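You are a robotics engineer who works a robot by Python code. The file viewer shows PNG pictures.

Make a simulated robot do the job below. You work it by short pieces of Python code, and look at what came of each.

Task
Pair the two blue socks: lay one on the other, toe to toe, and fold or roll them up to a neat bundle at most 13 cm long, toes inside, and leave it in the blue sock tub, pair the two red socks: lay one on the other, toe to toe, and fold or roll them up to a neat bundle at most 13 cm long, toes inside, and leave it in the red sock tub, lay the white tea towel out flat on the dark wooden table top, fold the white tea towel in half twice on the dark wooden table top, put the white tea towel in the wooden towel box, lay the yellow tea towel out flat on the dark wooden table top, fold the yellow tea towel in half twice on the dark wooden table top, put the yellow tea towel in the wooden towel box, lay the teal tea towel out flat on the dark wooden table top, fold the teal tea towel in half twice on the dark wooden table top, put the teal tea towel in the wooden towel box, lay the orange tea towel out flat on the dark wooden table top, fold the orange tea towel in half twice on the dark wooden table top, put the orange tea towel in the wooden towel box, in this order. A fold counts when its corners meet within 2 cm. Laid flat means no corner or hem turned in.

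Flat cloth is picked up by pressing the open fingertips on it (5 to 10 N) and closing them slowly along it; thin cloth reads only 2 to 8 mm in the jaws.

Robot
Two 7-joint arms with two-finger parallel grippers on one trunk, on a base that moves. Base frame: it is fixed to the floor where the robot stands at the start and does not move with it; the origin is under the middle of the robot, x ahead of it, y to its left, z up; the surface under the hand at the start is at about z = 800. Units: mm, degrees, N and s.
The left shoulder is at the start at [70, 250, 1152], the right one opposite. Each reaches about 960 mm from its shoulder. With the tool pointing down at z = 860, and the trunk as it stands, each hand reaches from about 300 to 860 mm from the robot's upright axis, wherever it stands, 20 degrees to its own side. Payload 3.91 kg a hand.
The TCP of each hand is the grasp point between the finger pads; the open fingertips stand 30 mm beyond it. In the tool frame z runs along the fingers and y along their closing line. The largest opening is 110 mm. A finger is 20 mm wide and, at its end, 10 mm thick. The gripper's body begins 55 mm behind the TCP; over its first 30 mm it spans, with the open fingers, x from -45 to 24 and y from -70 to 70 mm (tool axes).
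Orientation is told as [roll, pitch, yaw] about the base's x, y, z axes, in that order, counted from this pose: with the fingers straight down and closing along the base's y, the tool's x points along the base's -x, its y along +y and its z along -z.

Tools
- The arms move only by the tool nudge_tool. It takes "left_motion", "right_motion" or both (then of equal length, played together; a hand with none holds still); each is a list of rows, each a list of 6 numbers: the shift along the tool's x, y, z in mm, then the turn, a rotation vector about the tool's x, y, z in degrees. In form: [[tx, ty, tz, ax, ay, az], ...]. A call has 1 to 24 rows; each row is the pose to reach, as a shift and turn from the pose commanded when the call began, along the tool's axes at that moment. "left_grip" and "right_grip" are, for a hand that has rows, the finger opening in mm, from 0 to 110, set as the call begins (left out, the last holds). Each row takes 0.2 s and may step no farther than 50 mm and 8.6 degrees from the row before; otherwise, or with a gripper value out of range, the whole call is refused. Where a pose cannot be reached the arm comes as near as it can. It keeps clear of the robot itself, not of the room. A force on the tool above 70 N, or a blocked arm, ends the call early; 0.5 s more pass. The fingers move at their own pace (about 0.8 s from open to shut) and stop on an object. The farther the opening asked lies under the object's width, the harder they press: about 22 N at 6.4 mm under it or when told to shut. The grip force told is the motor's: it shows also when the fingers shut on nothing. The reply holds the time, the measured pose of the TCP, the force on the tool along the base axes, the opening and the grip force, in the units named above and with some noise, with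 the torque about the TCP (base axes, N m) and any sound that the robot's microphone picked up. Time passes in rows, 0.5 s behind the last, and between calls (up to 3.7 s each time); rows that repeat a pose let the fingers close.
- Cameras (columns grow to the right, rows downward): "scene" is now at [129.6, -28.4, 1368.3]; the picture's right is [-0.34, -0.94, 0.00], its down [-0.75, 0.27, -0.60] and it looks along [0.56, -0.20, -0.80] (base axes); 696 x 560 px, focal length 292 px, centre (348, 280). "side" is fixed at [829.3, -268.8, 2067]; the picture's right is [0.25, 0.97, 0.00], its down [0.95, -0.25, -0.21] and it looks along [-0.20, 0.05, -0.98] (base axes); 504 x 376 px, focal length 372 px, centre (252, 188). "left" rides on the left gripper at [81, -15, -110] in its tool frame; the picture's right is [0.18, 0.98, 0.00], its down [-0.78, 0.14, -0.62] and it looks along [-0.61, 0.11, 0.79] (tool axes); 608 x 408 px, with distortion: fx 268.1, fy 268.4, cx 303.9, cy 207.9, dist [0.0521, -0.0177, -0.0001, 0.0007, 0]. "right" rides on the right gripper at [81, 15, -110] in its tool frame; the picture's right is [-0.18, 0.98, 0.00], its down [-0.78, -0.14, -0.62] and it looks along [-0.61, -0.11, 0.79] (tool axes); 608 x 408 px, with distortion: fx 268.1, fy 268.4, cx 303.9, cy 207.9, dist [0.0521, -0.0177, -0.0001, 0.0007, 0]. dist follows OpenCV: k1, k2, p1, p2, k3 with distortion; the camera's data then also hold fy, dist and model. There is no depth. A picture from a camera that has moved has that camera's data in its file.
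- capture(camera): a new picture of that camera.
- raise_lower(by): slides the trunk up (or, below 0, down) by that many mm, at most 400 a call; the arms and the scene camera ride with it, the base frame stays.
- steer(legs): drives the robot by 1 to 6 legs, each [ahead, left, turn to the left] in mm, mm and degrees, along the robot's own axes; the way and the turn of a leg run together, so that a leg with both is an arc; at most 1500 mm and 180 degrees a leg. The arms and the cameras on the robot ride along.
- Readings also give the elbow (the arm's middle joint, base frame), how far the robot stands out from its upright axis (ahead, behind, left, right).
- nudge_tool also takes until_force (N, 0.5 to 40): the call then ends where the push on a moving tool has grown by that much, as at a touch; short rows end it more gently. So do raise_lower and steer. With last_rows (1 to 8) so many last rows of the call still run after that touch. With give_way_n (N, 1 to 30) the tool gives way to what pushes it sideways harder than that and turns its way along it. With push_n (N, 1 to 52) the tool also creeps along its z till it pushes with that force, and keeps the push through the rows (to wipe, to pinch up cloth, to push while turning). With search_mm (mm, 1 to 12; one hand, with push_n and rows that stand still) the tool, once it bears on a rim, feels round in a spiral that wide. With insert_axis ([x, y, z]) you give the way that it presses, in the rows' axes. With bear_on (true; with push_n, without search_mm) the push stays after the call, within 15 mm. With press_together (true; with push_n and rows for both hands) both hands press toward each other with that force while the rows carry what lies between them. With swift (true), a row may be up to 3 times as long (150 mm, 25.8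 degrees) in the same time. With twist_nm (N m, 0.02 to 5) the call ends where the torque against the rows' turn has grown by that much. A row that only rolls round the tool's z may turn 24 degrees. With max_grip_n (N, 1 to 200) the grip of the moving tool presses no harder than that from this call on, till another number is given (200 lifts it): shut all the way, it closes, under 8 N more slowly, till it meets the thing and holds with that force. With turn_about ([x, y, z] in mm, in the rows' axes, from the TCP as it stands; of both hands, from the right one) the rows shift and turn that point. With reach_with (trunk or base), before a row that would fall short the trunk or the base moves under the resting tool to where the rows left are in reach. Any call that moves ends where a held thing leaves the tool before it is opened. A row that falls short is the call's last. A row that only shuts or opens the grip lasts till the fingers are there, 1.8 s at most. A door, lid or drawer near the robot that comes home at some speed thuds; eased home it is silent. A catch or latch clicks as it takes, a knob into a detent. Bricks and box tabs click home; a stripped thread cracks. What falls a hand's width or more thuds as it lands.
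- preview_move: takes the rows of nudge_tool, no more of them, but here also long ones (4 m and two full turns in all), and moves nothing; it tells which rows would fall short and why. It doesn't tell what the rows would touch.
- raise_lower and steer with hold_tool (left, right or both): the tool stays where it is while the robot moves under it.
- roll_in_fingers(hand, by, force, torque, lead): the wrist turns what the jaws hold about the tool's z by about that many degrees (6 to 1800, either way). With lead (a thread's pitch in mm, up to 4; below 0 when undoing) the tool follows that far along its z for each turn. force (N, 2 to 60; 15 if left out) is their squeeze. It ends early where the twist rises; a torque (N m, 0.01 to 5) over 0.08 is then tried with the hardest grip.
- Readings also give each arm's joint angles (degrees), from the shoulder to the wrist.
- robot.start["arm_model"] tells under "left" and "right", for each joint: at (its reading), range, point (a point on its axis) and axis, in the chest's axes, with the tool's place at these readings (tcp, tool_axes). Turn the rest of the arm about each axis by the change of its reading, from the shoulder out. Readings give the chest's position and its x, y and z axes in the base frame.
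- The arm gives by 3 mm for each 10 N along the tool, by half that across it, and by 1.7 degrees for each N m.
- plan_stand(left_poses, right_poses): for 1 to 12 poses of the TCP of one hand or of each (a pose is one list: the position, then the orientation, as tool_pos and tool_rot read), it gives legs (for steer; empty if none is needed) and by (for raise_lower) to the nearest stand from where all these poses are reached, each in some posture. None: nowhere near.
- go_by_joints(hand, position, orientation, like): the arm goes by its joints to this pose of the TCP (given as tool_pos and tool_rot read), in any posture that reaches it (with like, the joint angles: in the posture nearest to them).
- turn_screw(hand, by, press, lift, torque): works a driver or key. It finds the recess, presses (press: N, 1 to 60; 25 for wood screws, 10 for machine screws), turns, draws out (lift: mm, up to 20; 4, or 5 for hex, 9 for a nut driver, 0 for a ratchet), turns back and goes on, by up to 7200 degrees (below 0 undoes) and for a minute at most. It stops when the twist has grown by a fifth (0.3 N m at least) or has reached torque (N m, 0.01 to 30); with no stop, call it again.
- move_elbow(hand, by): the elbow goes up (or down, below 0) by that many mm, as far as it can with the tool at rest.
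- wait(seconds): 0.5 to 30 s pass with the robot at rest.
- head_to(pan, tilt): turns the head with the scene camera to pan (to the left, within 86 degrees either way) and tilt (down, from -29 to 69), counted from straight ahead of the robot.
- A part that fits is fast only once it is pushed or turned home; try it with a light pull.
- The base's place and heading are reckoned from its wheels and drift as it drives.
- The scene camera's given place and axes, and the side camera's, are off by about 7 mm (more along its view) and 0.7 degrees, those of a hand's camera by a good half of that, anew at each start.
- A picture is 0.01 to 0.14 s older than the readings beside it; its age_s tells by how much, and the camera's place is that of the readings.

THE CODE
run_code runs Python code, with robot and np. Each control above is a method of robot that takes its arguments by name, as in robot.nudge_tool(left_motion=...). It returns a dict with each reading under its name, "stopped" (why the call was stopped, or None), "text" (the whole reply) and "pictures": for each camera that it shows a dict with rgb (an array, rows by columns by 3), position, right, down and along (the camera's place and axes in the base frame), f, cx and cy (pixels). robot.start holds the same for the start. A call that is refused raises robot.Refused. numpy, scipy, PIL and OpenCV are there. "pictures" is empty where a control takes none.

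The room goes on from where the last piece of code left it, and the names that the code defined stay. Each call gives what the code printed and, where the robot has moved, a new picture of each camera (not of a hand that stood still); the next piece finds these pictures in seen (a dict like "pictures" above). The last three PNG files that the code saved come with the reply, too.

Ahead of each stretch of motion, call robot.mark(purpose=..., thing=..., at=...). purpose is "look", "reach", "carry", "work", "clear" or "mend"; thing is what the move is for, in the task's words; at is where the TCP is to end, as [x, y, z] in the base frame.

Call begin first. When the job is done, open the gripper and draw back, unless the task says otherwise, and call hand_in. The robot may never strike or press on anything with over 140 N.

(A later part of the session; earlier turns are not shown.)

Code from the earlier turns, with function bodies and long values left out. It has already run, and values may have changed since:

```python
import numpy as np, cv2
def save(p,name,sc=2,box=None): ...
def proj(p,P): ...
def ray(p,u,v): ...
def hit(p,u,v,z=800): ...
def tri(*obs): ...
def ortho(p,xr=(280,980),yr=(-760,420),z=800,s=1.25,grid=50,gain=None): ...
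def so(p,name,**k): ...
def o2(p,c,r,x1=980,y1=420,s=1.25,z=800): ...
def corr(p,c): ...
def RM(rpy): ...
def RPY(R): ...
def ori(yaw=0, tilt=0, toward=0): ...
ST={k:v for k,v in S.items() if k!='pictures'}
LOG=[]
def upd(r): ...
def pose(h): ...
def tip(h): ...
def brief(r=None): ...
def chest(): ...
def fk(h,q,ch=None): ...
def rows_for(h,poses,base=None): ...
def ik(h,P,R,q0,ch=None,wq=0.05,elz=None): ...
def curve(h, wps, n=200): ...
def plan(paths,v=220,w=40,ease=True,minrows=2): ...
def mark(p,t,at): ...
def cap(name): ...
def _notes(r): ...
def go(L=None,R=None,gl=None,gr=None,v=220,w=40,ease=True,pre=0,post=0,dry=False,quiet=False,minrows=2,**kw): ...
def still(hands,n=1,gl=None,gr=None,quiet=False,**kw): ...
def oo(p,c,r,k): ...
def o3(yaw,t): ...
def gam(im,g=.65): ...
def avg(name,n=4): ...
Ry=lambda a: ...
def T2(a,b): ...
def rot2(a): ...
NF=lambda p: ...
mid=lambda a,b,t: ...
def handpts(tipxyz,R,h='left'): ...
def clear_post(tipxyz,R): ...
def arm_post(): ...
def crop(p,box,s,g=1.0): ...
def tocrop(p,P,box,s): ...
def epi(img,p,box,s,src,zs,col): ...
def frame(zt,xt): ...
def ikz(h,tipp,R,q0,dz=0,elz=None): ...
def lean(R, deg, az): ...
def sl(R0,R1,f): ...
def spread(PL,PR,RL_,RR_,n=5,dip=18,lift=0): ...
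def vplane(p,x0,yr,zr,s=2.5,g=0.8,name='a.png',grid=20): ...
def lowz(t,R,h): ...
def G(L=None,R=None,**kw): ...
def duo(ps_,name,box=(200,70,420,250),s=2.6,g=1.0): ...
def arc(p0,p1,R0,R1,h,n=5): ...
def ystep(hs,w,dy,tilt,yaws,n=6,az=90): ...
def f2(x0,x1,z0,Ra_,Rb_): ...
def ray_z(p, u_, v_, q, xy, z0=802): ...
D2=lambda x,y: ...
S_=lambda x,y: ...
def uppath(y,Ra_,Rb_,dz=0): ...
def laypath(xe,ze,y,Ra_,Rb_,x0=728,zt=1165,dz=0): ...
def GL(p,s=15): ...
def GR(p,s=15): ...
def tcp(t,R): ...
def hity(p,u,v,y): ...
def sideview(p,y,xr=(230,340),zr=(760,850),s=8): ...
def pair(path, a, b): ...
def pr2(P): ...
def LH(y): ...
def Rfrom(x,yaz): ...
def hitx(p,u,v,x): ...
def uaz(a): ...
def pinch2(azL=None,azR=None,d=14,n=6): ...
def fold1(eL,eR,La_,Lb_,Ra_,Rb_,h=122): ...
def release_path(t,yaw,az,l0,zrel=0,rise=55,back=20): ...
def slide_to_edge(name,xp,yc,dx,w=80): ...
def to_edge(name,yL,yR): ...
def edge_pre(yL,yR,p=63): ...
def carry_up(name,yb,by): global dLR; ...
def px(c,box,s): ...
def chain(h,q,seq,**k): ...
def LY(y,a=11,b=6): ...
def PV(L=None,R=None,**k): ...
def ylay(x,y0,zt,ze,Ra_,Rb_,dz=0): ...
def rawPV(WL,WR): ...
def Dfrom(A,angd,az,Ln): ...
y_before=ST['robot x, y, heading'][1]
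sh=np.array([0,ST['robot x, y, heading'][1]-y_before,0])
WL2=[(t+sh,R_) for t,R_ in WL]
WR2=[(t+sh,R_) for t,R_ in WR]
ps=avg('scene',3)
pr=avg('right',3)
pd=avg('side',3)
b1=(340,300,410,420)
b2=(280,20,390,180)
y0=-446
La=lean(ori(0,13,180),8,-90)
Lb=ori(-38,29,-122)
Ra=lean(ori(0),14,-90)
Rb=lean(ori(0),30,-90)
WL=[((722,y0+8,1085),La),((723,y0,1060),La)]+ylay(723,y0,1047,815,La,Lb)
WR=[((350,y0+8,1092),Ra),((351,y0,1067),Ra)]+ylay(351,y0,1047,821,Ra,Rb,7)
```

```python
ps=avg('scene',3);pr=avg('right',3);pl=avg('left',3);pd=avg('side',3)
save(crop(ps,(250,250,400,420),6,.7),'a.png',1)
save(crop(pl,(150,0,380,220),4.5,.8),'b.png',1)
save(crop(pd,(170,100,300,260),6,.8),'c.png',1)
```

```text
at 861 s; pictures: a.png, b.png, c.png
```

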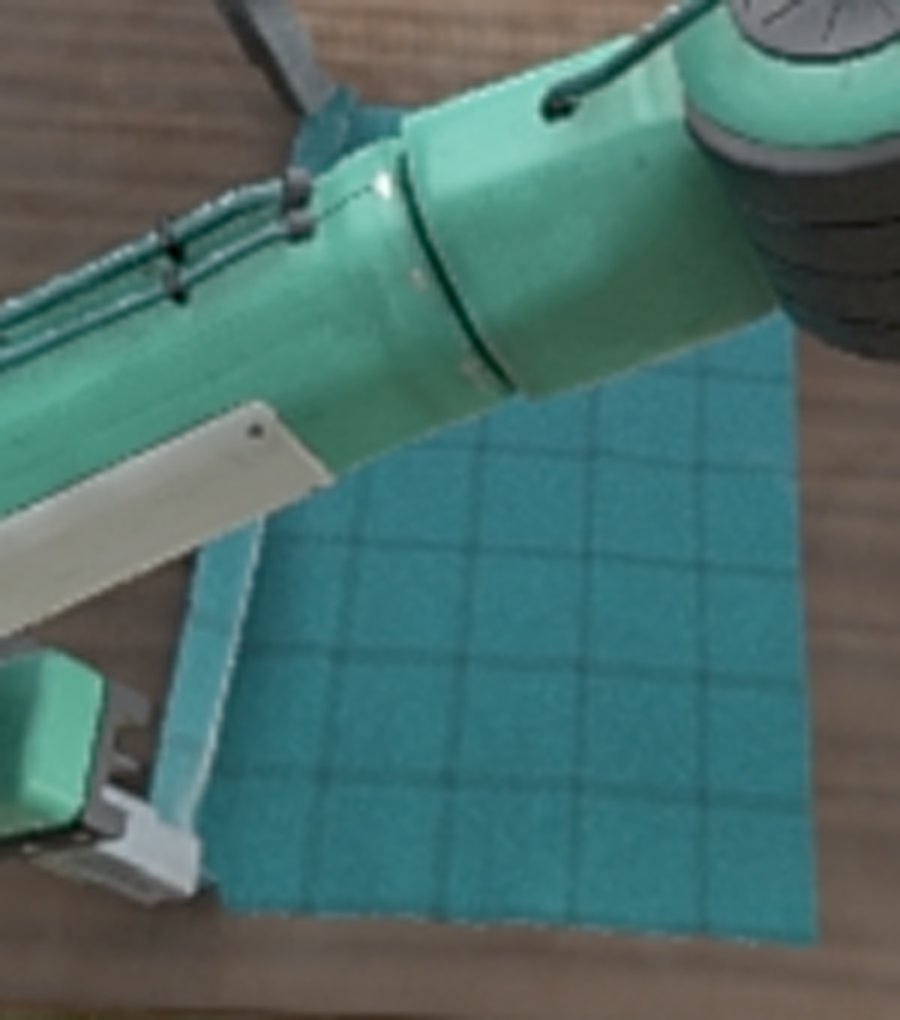

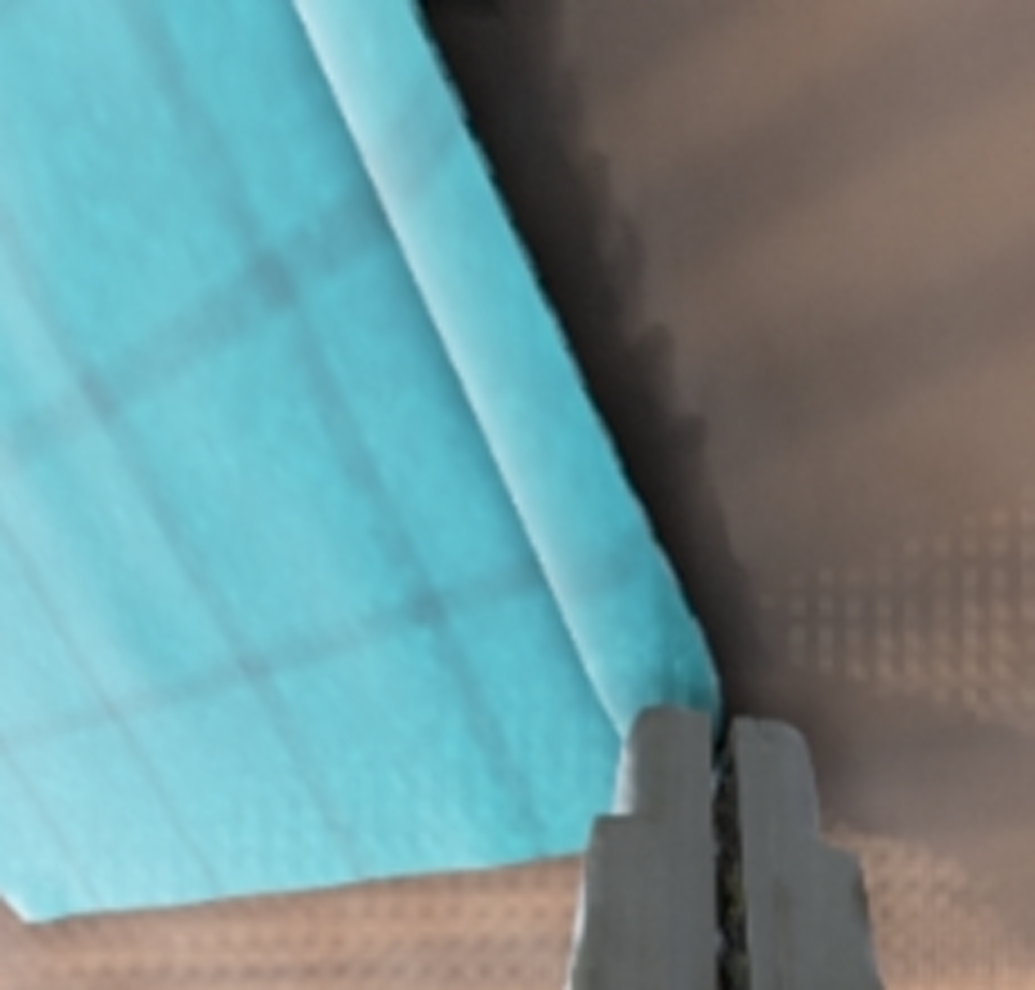

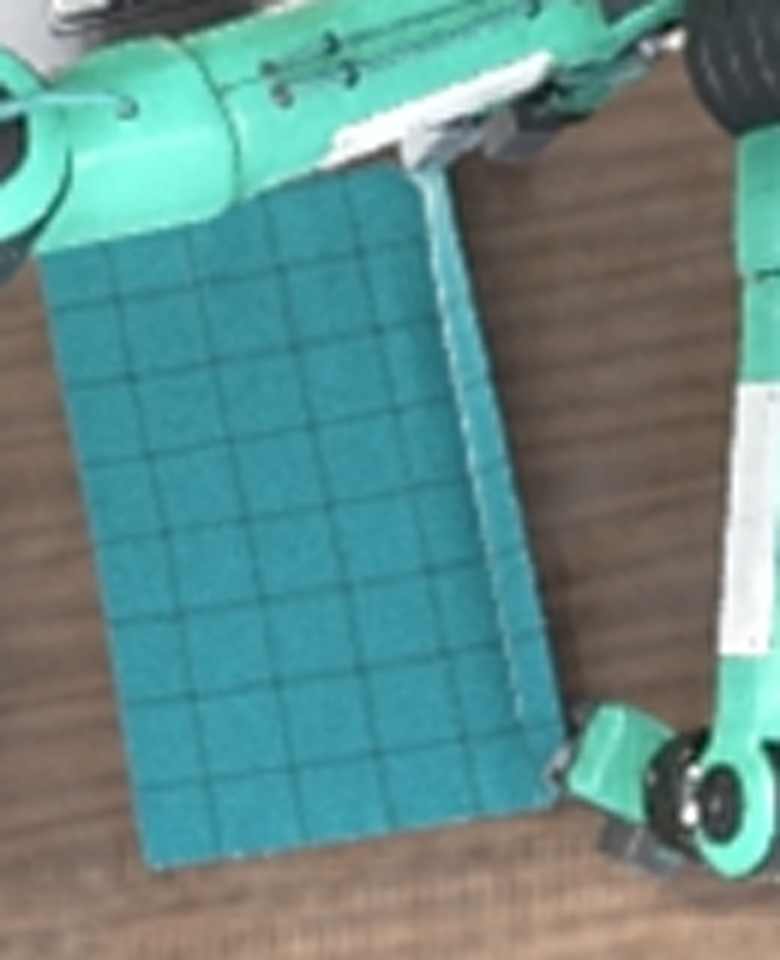

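```python
def tp(r,h):
    R_=RM(r[h+'_tool_rot']);return (np.array(r[h+'_tool_pos'])+30*R_[:,2]).round(1)
for i in range(302,338):
    r=LOG[i]
    if 'left_tool_pos' in r: print(i,r['time'],'L',tp(r,'left'),r['left_tool_rot'],r['left_gripper_width'],'R',tp(r,'right'),r['right_tool_rot'],r['right_gripper_width'])
```

```text
302 711.9 L [ 728.9  -77.9 1178.6] [-11.4, 35.2, 81.3] 1.8 R [ 725.8 -321.6 1185.5] [-14.2, 0.0, 90.0] 1.8
303 716.8 L [350.1 -76.4 815.8] [-32.9, 1.3, 51.6] 1.8 R [ 345.3 -323.5  821.6] [-31.8, 0.3, 89.8] 1.8
304 719.6 L [349.5 -62.5 875.2] [0.0, -0.2, 35.1] 26.0 R [ 345.2 -330.9  880.3] [0.2, -0.1, 82.1] 26.0
305 721.8 L [337.6 -70.3 800.6] [0.1, 0.1, 43.0] 1.8 R [ 345.3 -331.2  880.5] [0.2, -0.1, 82.1] 26.0
306 722.4 L [337.5 -70.3 800.4] [0.1, 0.1, 43.0] 1.8 R [ 345.3 -331.1  880.6] [0.1, -0.1, 82.2] 26.0
307 723.8 L [355.8 -68.  867.3] [-0.3, 0.0, 30.1] 32.0 R [ 345.3 -331.1  880.5] [0.2, -0.1, 82.2] 26.0
308 726.4 L [716.2 -92.7 844.3] [-2.0, 0.3, -48.3] 32.0 R [ 697.8 -348.4  851.8] [1.9, -0.1, 41.8] 32.0
309 727.6 L [716.2 -90.6 803.4] [-2.2, 0.0, -47.7] 32.0 R [ 701.8 -347.   812. ] [1.8, 0.0, 42.3] 32.0
310 728.5 L [715.8 -90.3 799.3] [-2.2, -0.1, -47.6] 31.7 R [ 701.1 -347.2  807.5] [1.8, -0.2, 42.3] 32.0
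311 729.9 L [706.5 -99.4 799.9] [-2.1, -0.1, -47.6] 1.8 R [ 692.5 -337.   808. ] [1.7, -0.4, 42.2] 2.6
312 731.3 L [692.8 -99.2 832.8] [-0.8, -1.2, -51.4] 1.8 R [ 680.1 -335.8  841.1] [1.4, -0.7, 45.3] 2.6
313 734.8 L [341.2 -75.3 815.9] [30.7, 0.0, -138.1] 1.6 R [ 333.3 -317.3  820.6] [-29.9, -0.1, 131.9] 2.6
314 738.1 L [343.6 -56.3 871.1] [0.4, -0.1, -138.0] 23.7 R [ 334.3 -334.9  875. ] [0.0, 0.3, 132.0] 23.4
315 740.4 L [370.5 -64.7 884.6] [-0.1, 0.4, -98.3] 31.7 R [ 315.9 -330.4  808.7] [-0.2, -0.1, 131.9] 3.1
316 741.0 L [370.4 -64.7 884.6] [-0.1, 0.3, -98.4] 31.7 R [ 315.4 -330.6  807.6] [-0.1, -0.1, 131.9] 3.1
317 744.7 L [ 323.1 -325.7  839.3] [3.8, 0.3, -47.8] 31.7 R [ 503.6 -342.3  852.1] [-3.0, 0.0, -137.7] 32.0
318 746.7 L [ 324.8 -327.7  803.3] [4.2, 0.1, -47.8] 31.7 R [ 496.1 -341.4  811.3] [-3.0, 0.0, -137.7] 32.0
319 747.8 L [ 324.7 -328.1  800.2] [4.1, 0.0, -47.8] 31.2 R [ 496.3 -341.2  805.5] [-3.0, 0.0, -138.1] 31.7
320 749.1 L [ 332.6 -322.1  800.7] [4.1, -0.3, -47.9] 2.1 R [ 488.  -333.5  806.6] [-3.1, -0.1, -138.1] 2.6
321 750.5 L [ 338.3 -269.2  870.6] [-2.2, -4.8, -30.5] 1.8 R [ 490.9 -282.5  876.2] [3.0, -3.1, -154.1] 2.6
322 753.9 L [340.  -87.2 817. ] [-30.7, 0.1, 42.1] 1.8 R [494.  -91.2 824.1] [26.6, 2.1, 140.4] 2.6
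323 758.1 L [ 376.6 -217.4  853.6] [0.2, -18.2, 58.0] 27.8 R [494.  -91.5 824.1] [26.6, 2.1, 140.4] 2.6
324 759.2 L [ 385.6 -209.1  811.4] [0.0, -17.7, 58.0] 27.8 R [494.  -91.5 824.2] [26.6, 2.1, 140.4] 2.6
325 760.6 L [ 385.4 -209.2  811. ] [-0.4, -17.9, 58.1] 1.8 R [494.  -91.5 824.1] [26.6, 2.1, 140.4] 2.6
326 762.8 L [342.4 -79.8 820.4] [-30.9, -1.0, 36.4] 1.8 R [494.  -91.3 824.1] [26.6, 2.1, 140.4] 2.6
327 763.9 L [334.3 -86.  817.4] [-30.8, -1.0, 36.0] 1.8 R [494.  -91.1 824.1] [26.6, 2.1, 140.4] 2.6
328 766.6 L [327.8 -64.6 872.5] [-0.2, 0.1, 36.4] 21.8 R [504.4 -69.9 878.7] [0.4, 0.0, 140.2] 21.6
329 769.7 L [ 360.4 -136.3  805.4] [0.1, -0.2, -0.3] 80.3 R [ 399.  -341.2  879.5] [-22.9, -14.2, 95.7] 61.6
330 770.5 L [ 360.5 -136.5  803.2] [0.1, -0.3, -0.3] 80.3 R [ 398.8 -341.3  879.5] [-22.9, -14.2, 95.7] 61.6
331 771.9 L [ 314.3 -136.1  802.8] [0.0, 0.1, -0.1] 80.1 R [ 398.9 -341.2  879.4] [-22.9, -14.2, 95.7] 61.6
332 772.9 L [ 313.3 -135.1  846.1] [-0.1, 0.4, 0.1] 80.3 R [ 398.9 -341.2  879.5] [-22.9, -14.2, 95.7] 61.6
333 774.6 L [ 211.2 -136.3  846.8] [-0.1, 0.0, 0.1] 80.3 R [ 297.4 -341.8  880.1] [-23.0, -14.2, 95.7] 61.6
334 779.0 L [271.8 -96.7 798.8] [78.4, -3.3, -104.7] 66.3 R [ 268.5 -183.7  805.1] [-78.4, -3.1, 104.8] 65.5
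335 780.3 L [303.3 -97.  800.3] [85.0, -1.3, -104.9] 48.4 R [ 299.2 -184.9  807.5] [-85.3, -1.3, 105.0] 47.6
336 781.4 L [303.2 -97.2 800.6] [85.1, -1.3, -104.9] 4.4 R [ 299.  -184.2  808.1] [-85.2, -1.2, 105.0] 4.4
337 784.5 L [ 452.9 -158.7 1068.9] [8.1, -14.7, -92.3] 4.4 R [ 449.7 -244.7 1075.5] [-8.4, -14.8, 92.1] 4.4
at 861 s; pictures: none, as the robot has not moved
```

```python
tl,tr=tip('left'),tip('right')
mark('clear','teal tea towel',tl+[0,30,58])
WL=release_path(tl+[-1,5,-3],-38,-122,29,zrel=-2,rise=60,back=-14)
WR=release_path(tr+[1,5,-3],0,-86,30,zrel=-2,rise=60,back=22)
print(PV(L=WL,R=WR,v=90,w=25))
G(L=WL,R=WR,gl=26,gr=26,v=90,w=25)
ps=avg('scene',3);pr=avg('right',3);pl=avg('left',3);pd=avg('side',3)
kf=dict(xr=(290,790),yr=(-520,-120),z=802,s=2.2,grid=50)
so(pd,'a.png',**kf)
```

```text
every row is in reach
t 863.8 stopped None
  left tcp [ 721.4 -160.9  902. ] tip [ 721.3 -161.1  872. ] rot [ -0.3  -0.1 -38.4] F [0.1 0.3 0.3] w 25.7 g 0.0 
      q [ 67.6  23.4 -72.8  66.2  68.2 -88.4   1.1] el [ 419.9   59.3 1112. ]
  right tcp [ 370.6 -156.9  908.9] tip [ 370.5 -157.1  878.9] rot [-0.4  0.2  0.3] F [-0.1  0.4 -0.6] w 26.0 g 0.2 
      q [  80.8   -8.2 -104.7   97.6   79.   -78.4  108.4] el [ 464.  -506.  1180.8]
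at 864 s; pictures: scene, right, left, side, a.png
```

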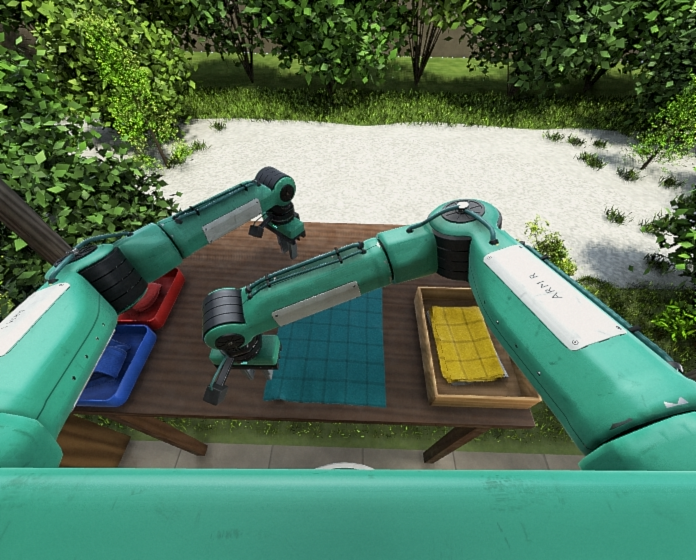

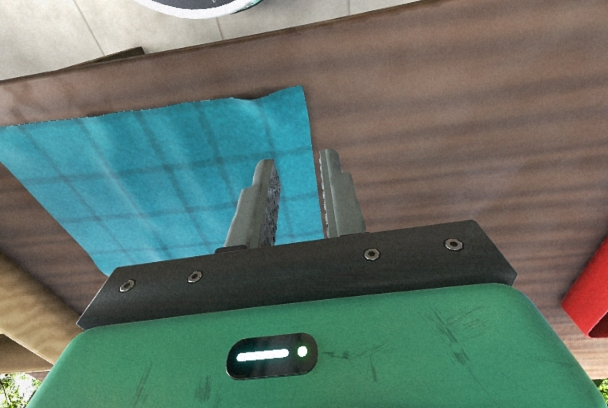

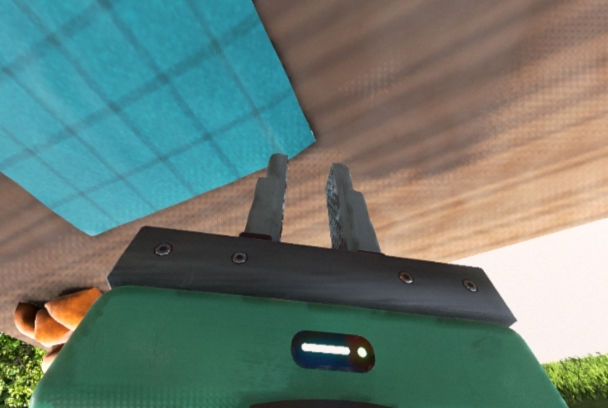

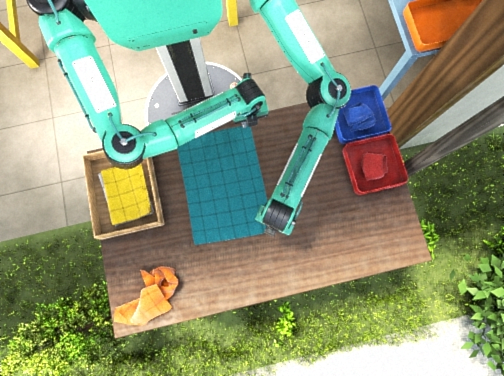

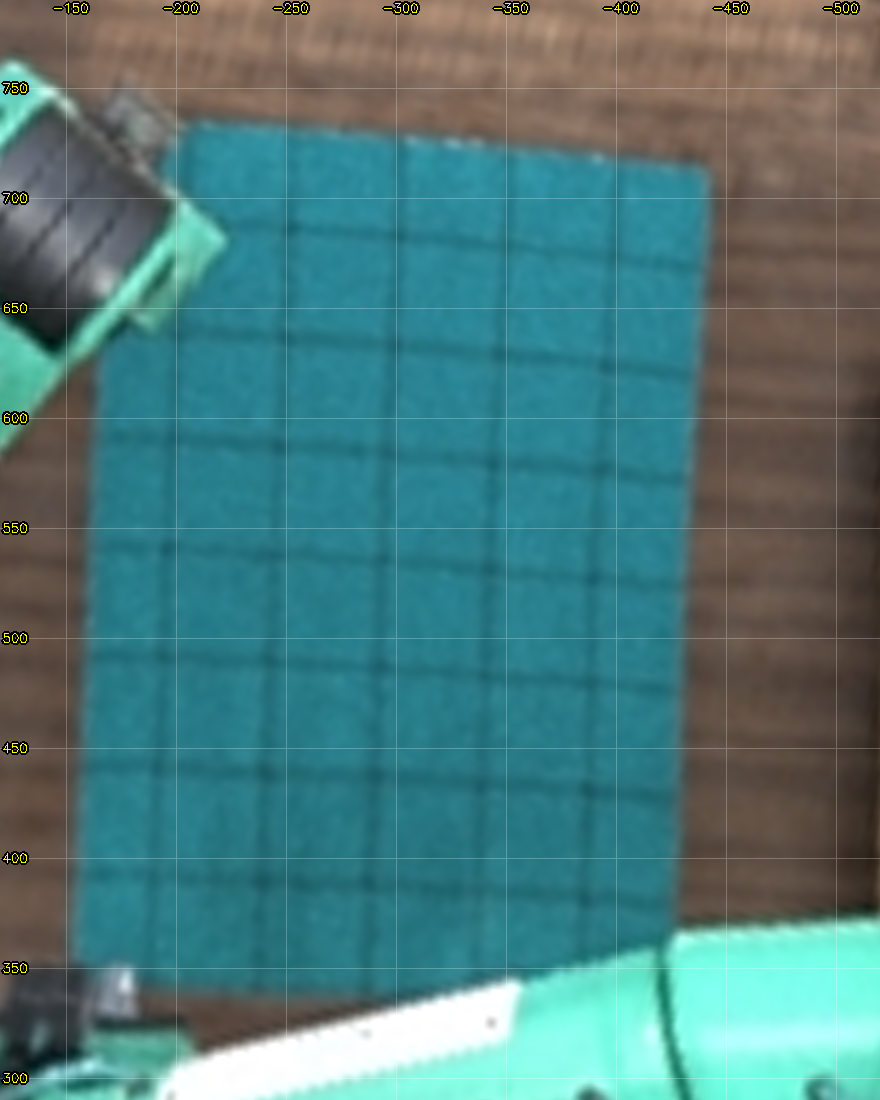

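```python
A_=ortho(pl,xr=(690,770),yr=(-210,-130),z=800,s=7,grid=10)
B_=ortho(pl,xr=(680,760),yr=(-480,-400),z=800,s=7,grid=10)
C_=ortho(pr,xr=(300,380),yr=(-200,-120),z=806,s=7,grid=10)
D_=ortho(ps,xr=(300,380),yr=(-470,-390),z=802,s=7,grid=10)
save(np.vstack([np.hstack([A_,B_]),np.hstack([C_,D_])]),'a.png',1)
save(np.hstack([crop(pl,(270,100,350,180),7),crop(pr,(220,60,340,140),7)]),'b.png',1)
save(crop(ps,(250,360,400,420),7,.7),'c.png',1)
```

```text
at 864 s; pictures: a.png, b.png, c.png
```

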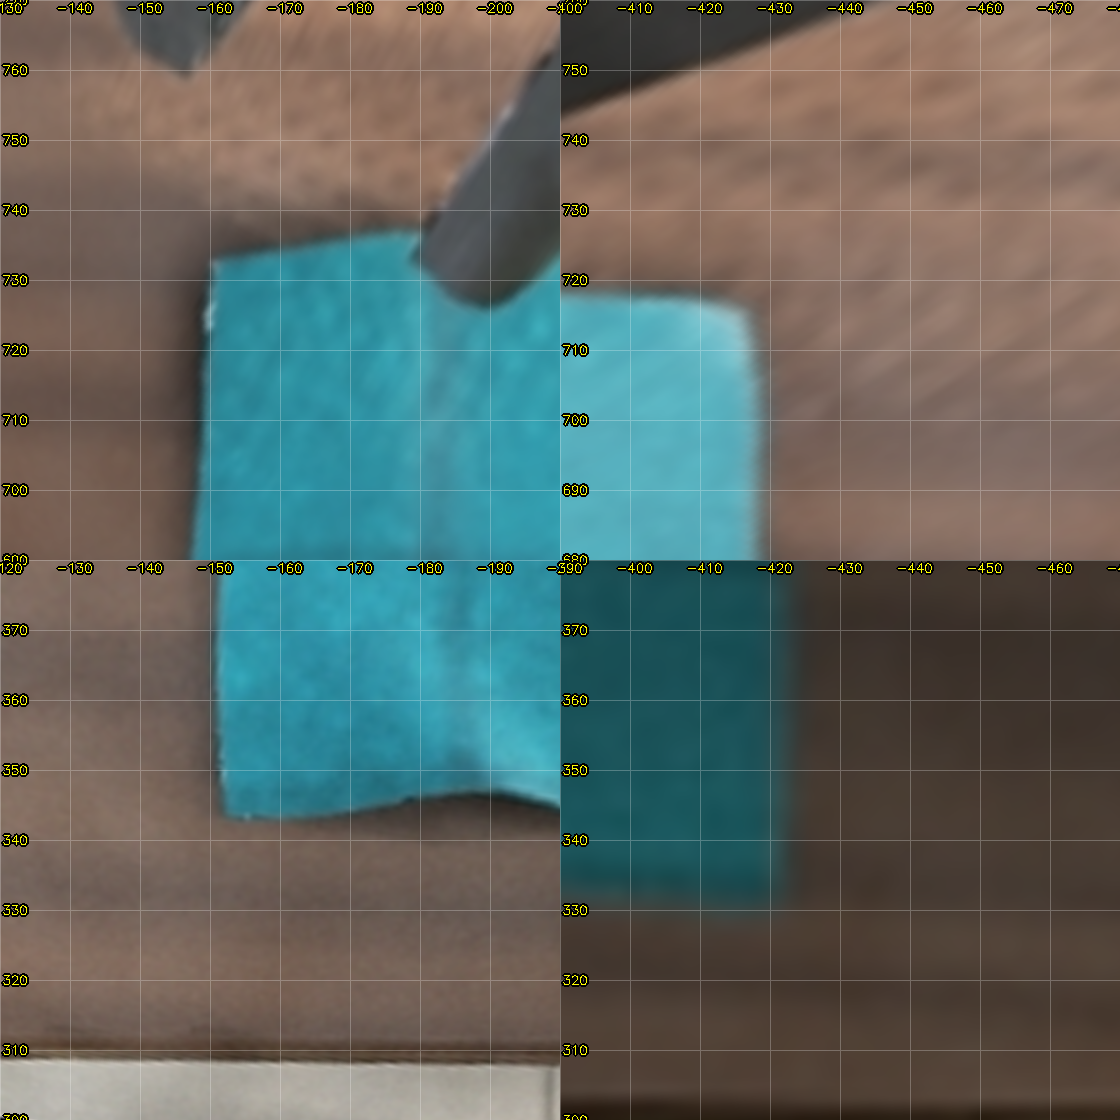

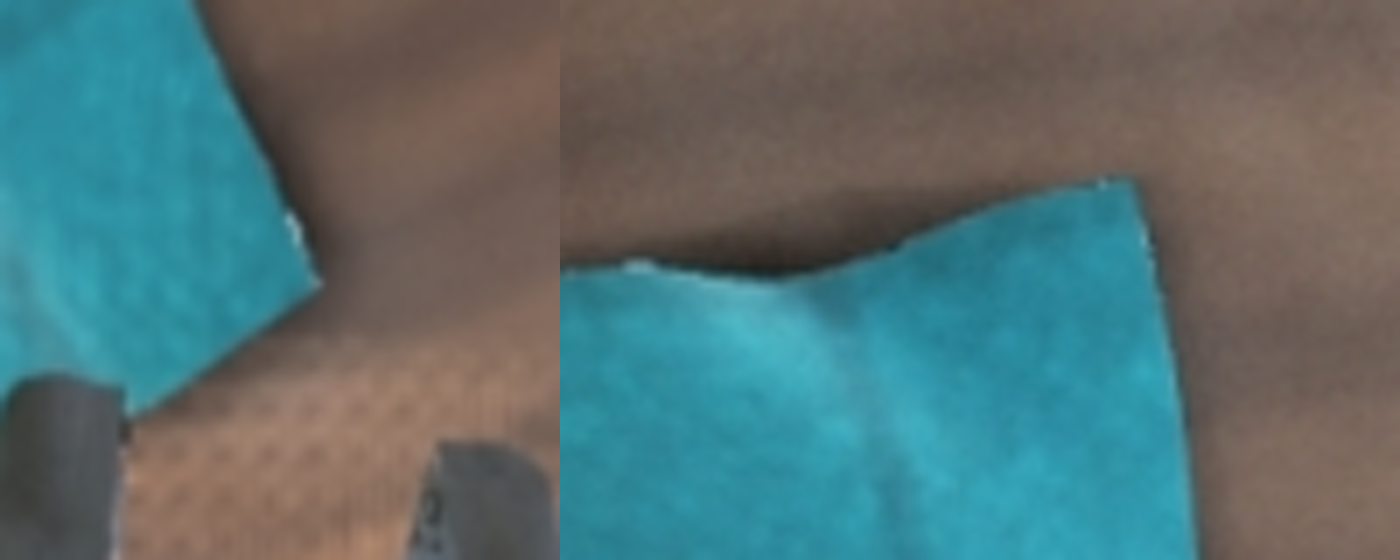

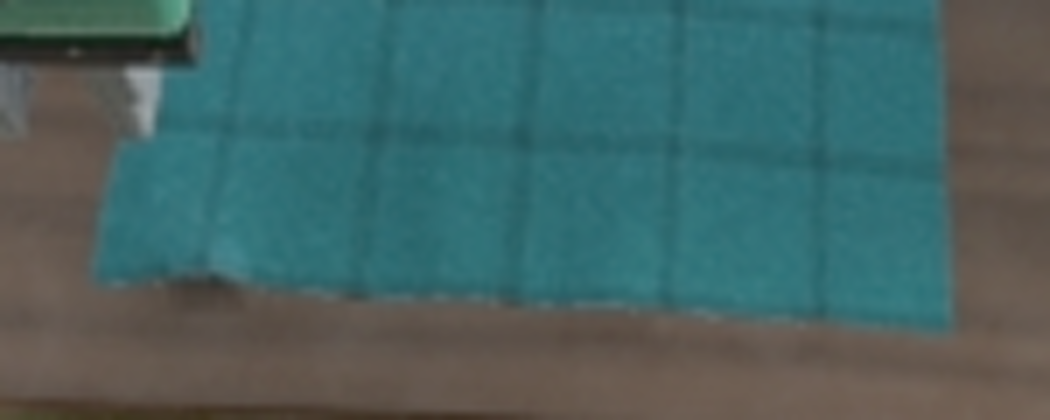

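```python
cA=np.array([733,-160.5,800.]);cB=np.array([716,-427,800.])
pL=cA+11.5*uaz(-138);pR=cB+11.5*uaz(132)
mark('reach','teal tea towel',pL)
G(L=[((722,-163,868),ori(-42,1,-138)),((pL[0],pL[1],844),ori(-48,2,-138))],R=[((560,-320,890),ori(22)),((pR[0],pR[1],852),ori(42,2,132))],gl=32,gr=32,v=220)
pr=avg('right',3);pl=avg('left',3);ps=avg('scene',3)
A_=ortho(pl,xr=(690,770),yr=(-210,-130),z=800,s=7,grid=10)
B_=ortho(pr,xr=(680,760),yr=(-470,-390),z=808,s=7,grid=10)
C_=ortho(ps,xr=(300,380),yr=(-200,-120),z=802,s=7,grid=10,gain=.7)
D_=ortho(ps,xr=(300,380),yr=(-470,-390),z=802,s=7,grid=10,gain=.7)
save(np.vstack([np.hstack([A_,B_]),np.hstack([C_,D_])]),'a.png',1)
```

```text
t 866.5 stopped None
  left tcp [ 725.8 -169.1  875.3] tip [ 725.2 -169.7  845.3] rot [ -1.7  -0.1 -47.7] F [0.  0.3 0.4] w 31.7 g 0.0 
      q [ 66.4  21.2 -73.5  61.8  68.7 -86.  -10.2] el [ 420.8   45.  1103.1]
  right tcp [ 708.7 -421.4  880.2] tip [ 708.  -420.5  850.2] rot [ 2.1 -0.2 41.6] F [-0.1  0.5 -0.6] w 32.0 g 0.0 
      q [  81.1   17.1 -102.7   64.4   90.8  -71.8    6.8] el [ 460.9 -681.  1185.2]
at 867 s; pictures: scene, right, left, side, a.png
```

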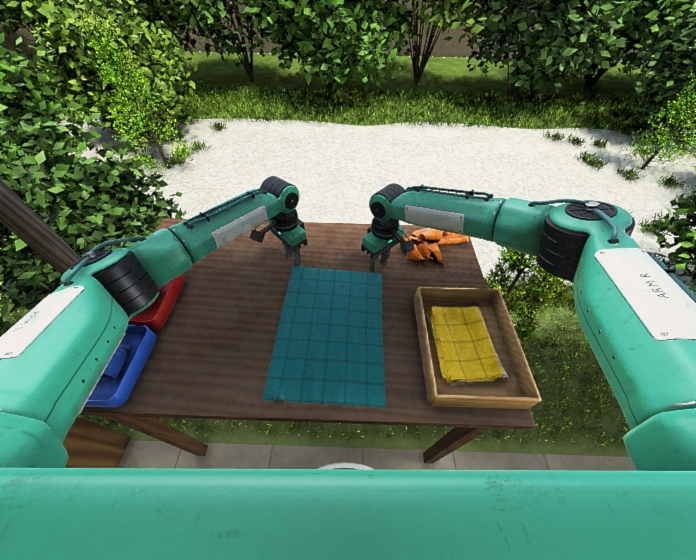

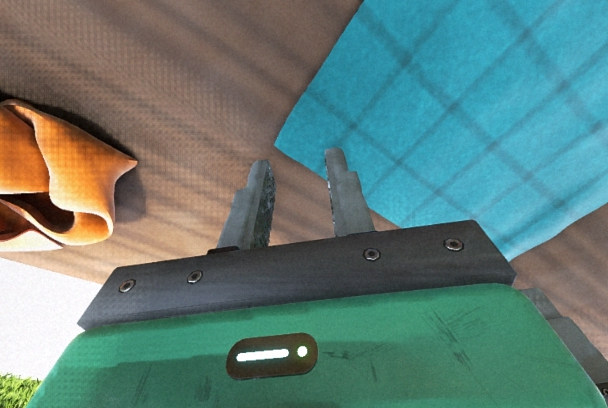

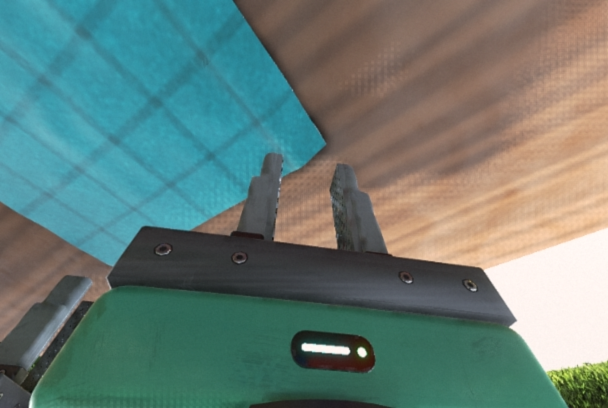

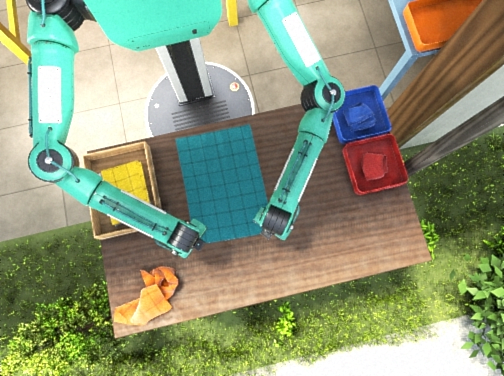

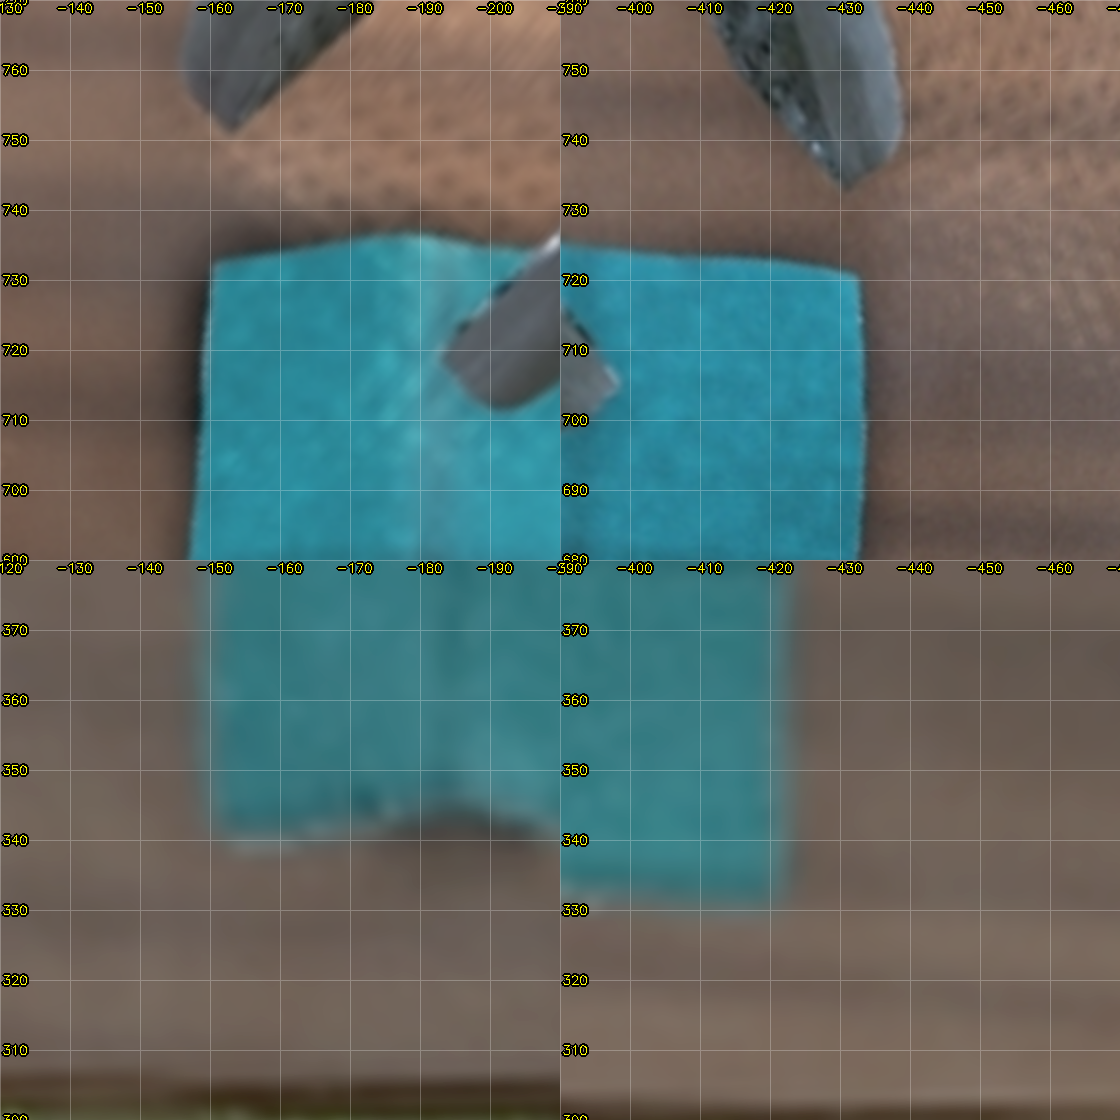

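```python
cA=np.array([732.3,-160.5,800.]);cB=np.array([720.6,-432.5,800.])
pL=cA+11.0*uaz(-138);pR=cB+10.5*uaz(132)
mark('reach','teal tea towel',pL)
G(L=[((pL[0],pL[1],803),ori(-48,2,-138))],R=[((pR[0],pR[1],811.5),ori(42,3,132))],v=110,quiet=True)
pinch2(-138,132)
pr=avg('right',3);pl=avg('left',3)
save(np.hstack([crop(pl,(240,100,380,240),5,.8),crop(pr,(230,100,370,240),5,.8)]),'a.png',1)
```

```text
[(array([ 724.1, -168.7,  799. ]), [-0.1, 0.8, 8.1]), (array([ 713.5, -424.4,  808. ]), [-1.2, 0.3, 5.8])]
t 870.2 stopped None
  left tcp [ 715.1 -176.3  829.2] tip [ 714.4 -177.   799.2] rot [ -1.8  -0.1 -48. ] F [0.6 1.6 8.2] w 2.1 g 22.5 
      q [ 62.8  19.9 -74.   60.   66.6 -82.4 -10.7] el [ 413.9   36.1 1080.1]
  right tcp [ 706.3 -415.7  837.9] tip [ 705.3 -414.5  807.9] rot [ 3.  -0.1 42.1] F [ 1.6 -0.7  4.7] w 2.1 g 22.1 
      q [  77.3   14.9 -103.2   59.9   90.3  -69.2    4.3] el [ 459.1 -666.1 1160.1]
at 870 s; pictures: scene, right, left, side, a.png
```

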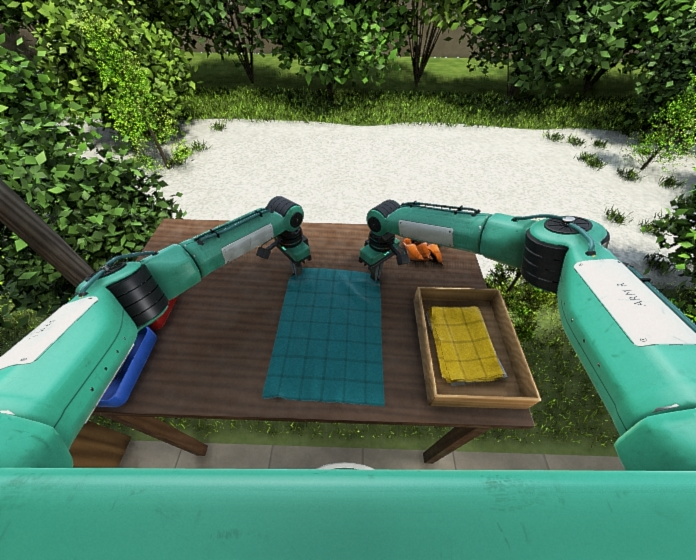

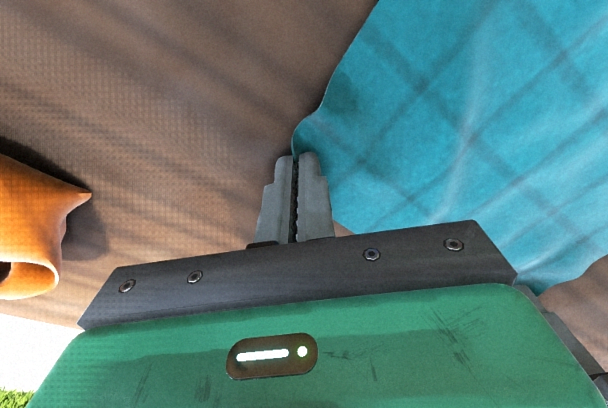

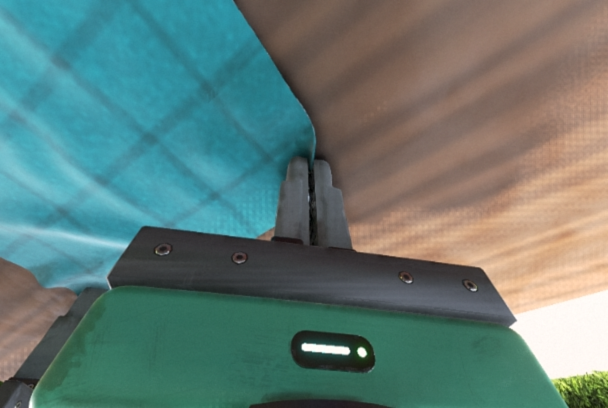

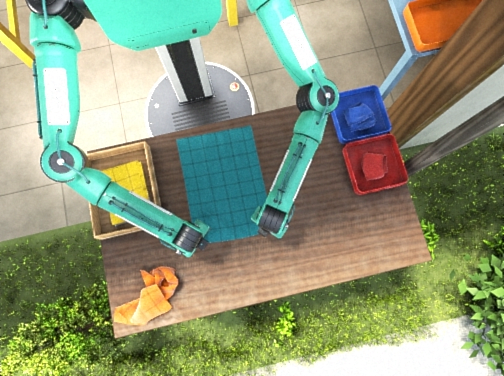

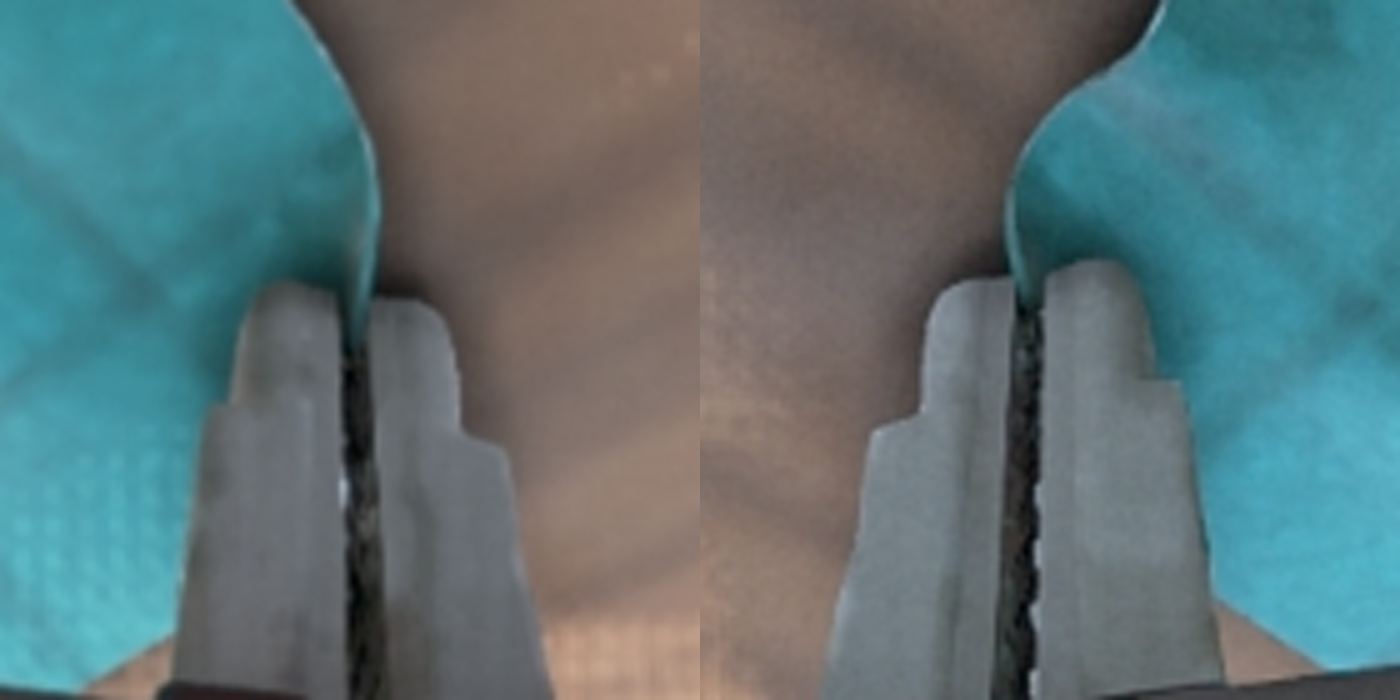

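```python
ps=avg('scene',5)
C_=ortho(ps,xr=(300,380),yr=(-200,-120),z=802,s=7,grid=10,gain=.7)
D_=ortho(ps,xr=(300,380),yr=(-470,-390),z=802,s=7,grid=10,gain=.7)
save(np.hstack([C_,D_]),'a.png',1)
so(ps,'b.png',gain=.7,**kf)
```

```text
at 870 s; pictures: a.png, b.png
```

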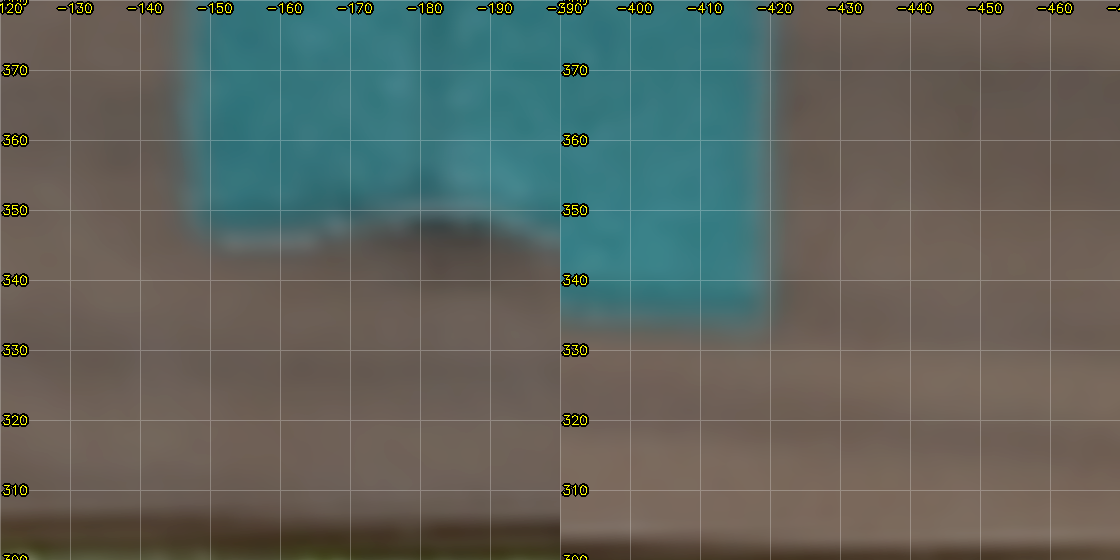

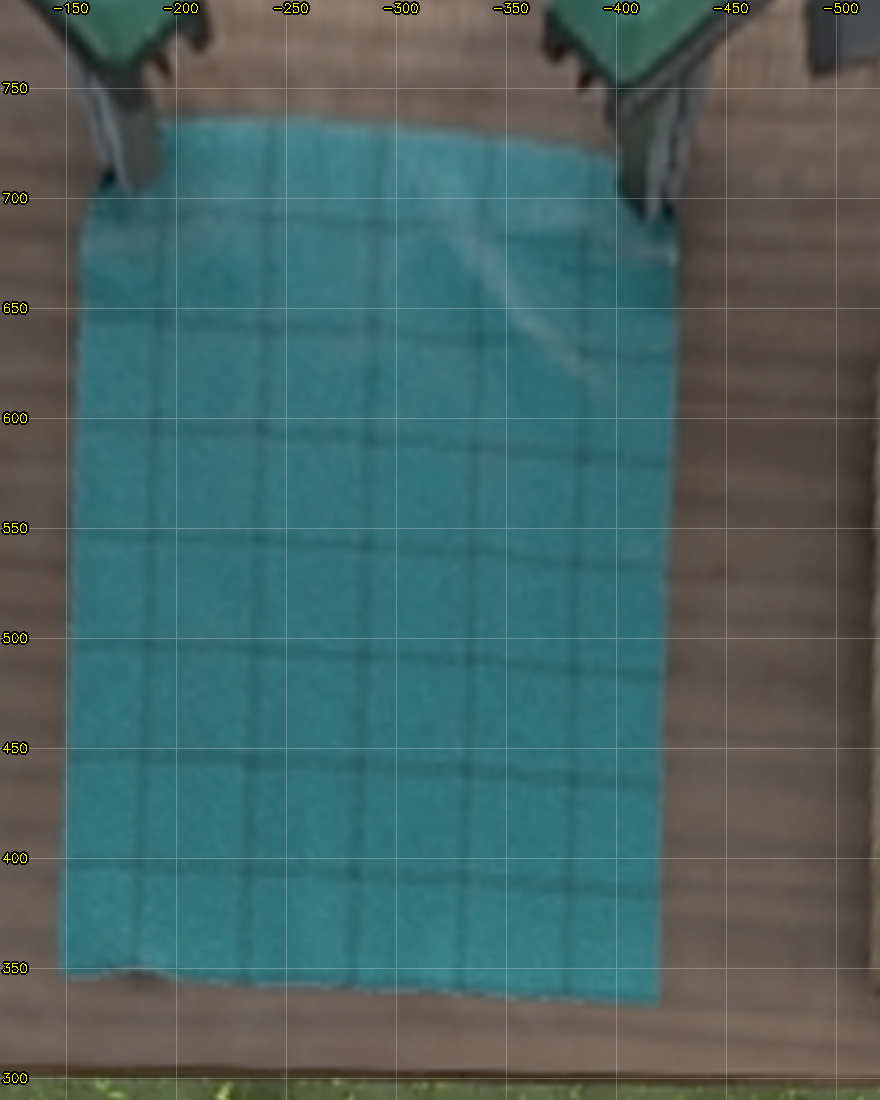

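```python
eL=(366,-166.3,815);eR=(351.5,-404.4,821)
WL,WR=fold1(eL,eR,pose('left')[1],ori(-138,31,-48),pose('right')[1],ori(132,30,42))
mark('work','teal tea towel',eL)
G(L=WL,R=WR,v=170,w=40,max_grip_n=200)
pr=avg('right',3);pl=avg('left',3);ps=avg('scene',3)
A_=ortho(pl,xr=(320,400),yr=(-210,-130),z=799,s=7,grid=10)
B_=ortho(pr,xr=(310,390),yr=(-450,-370),z=805.5,s=7,grid=10)
save(np.hstack([A_,B_]),'a.png',1)
so(ps,'b.png',gain=.7,**kf)
```

```text
t 874.3 stopped None
  left tcp [ 355.1 -154.1  839.3] tip [ 365.2 -165.7  813.5] rot [  30.8   -0.4 -138.1] F [-0.2  0.4  0.6] w 1.8 g 22.1 
      q [ 41.6  63.5 -90.2 136.   24.  -50.8 -51.7] el [ 198.9  264.9 1102.3]
  right tcp [ 339.3 -414.4  845.4] tip [ 350.4 -404.4  819.4] rot [-29.9  -0.1 132. ] F [ 0.3  0.4 -0.2] w 1.8 g 22.1 
      q [  73.8   34.9 -127.5  136.8   12.8  -65.4   -5. ] el [ 400.3 -798.  1142.9]
at 874 s; pictures: scene, right, left, side, a.png, b.png
```

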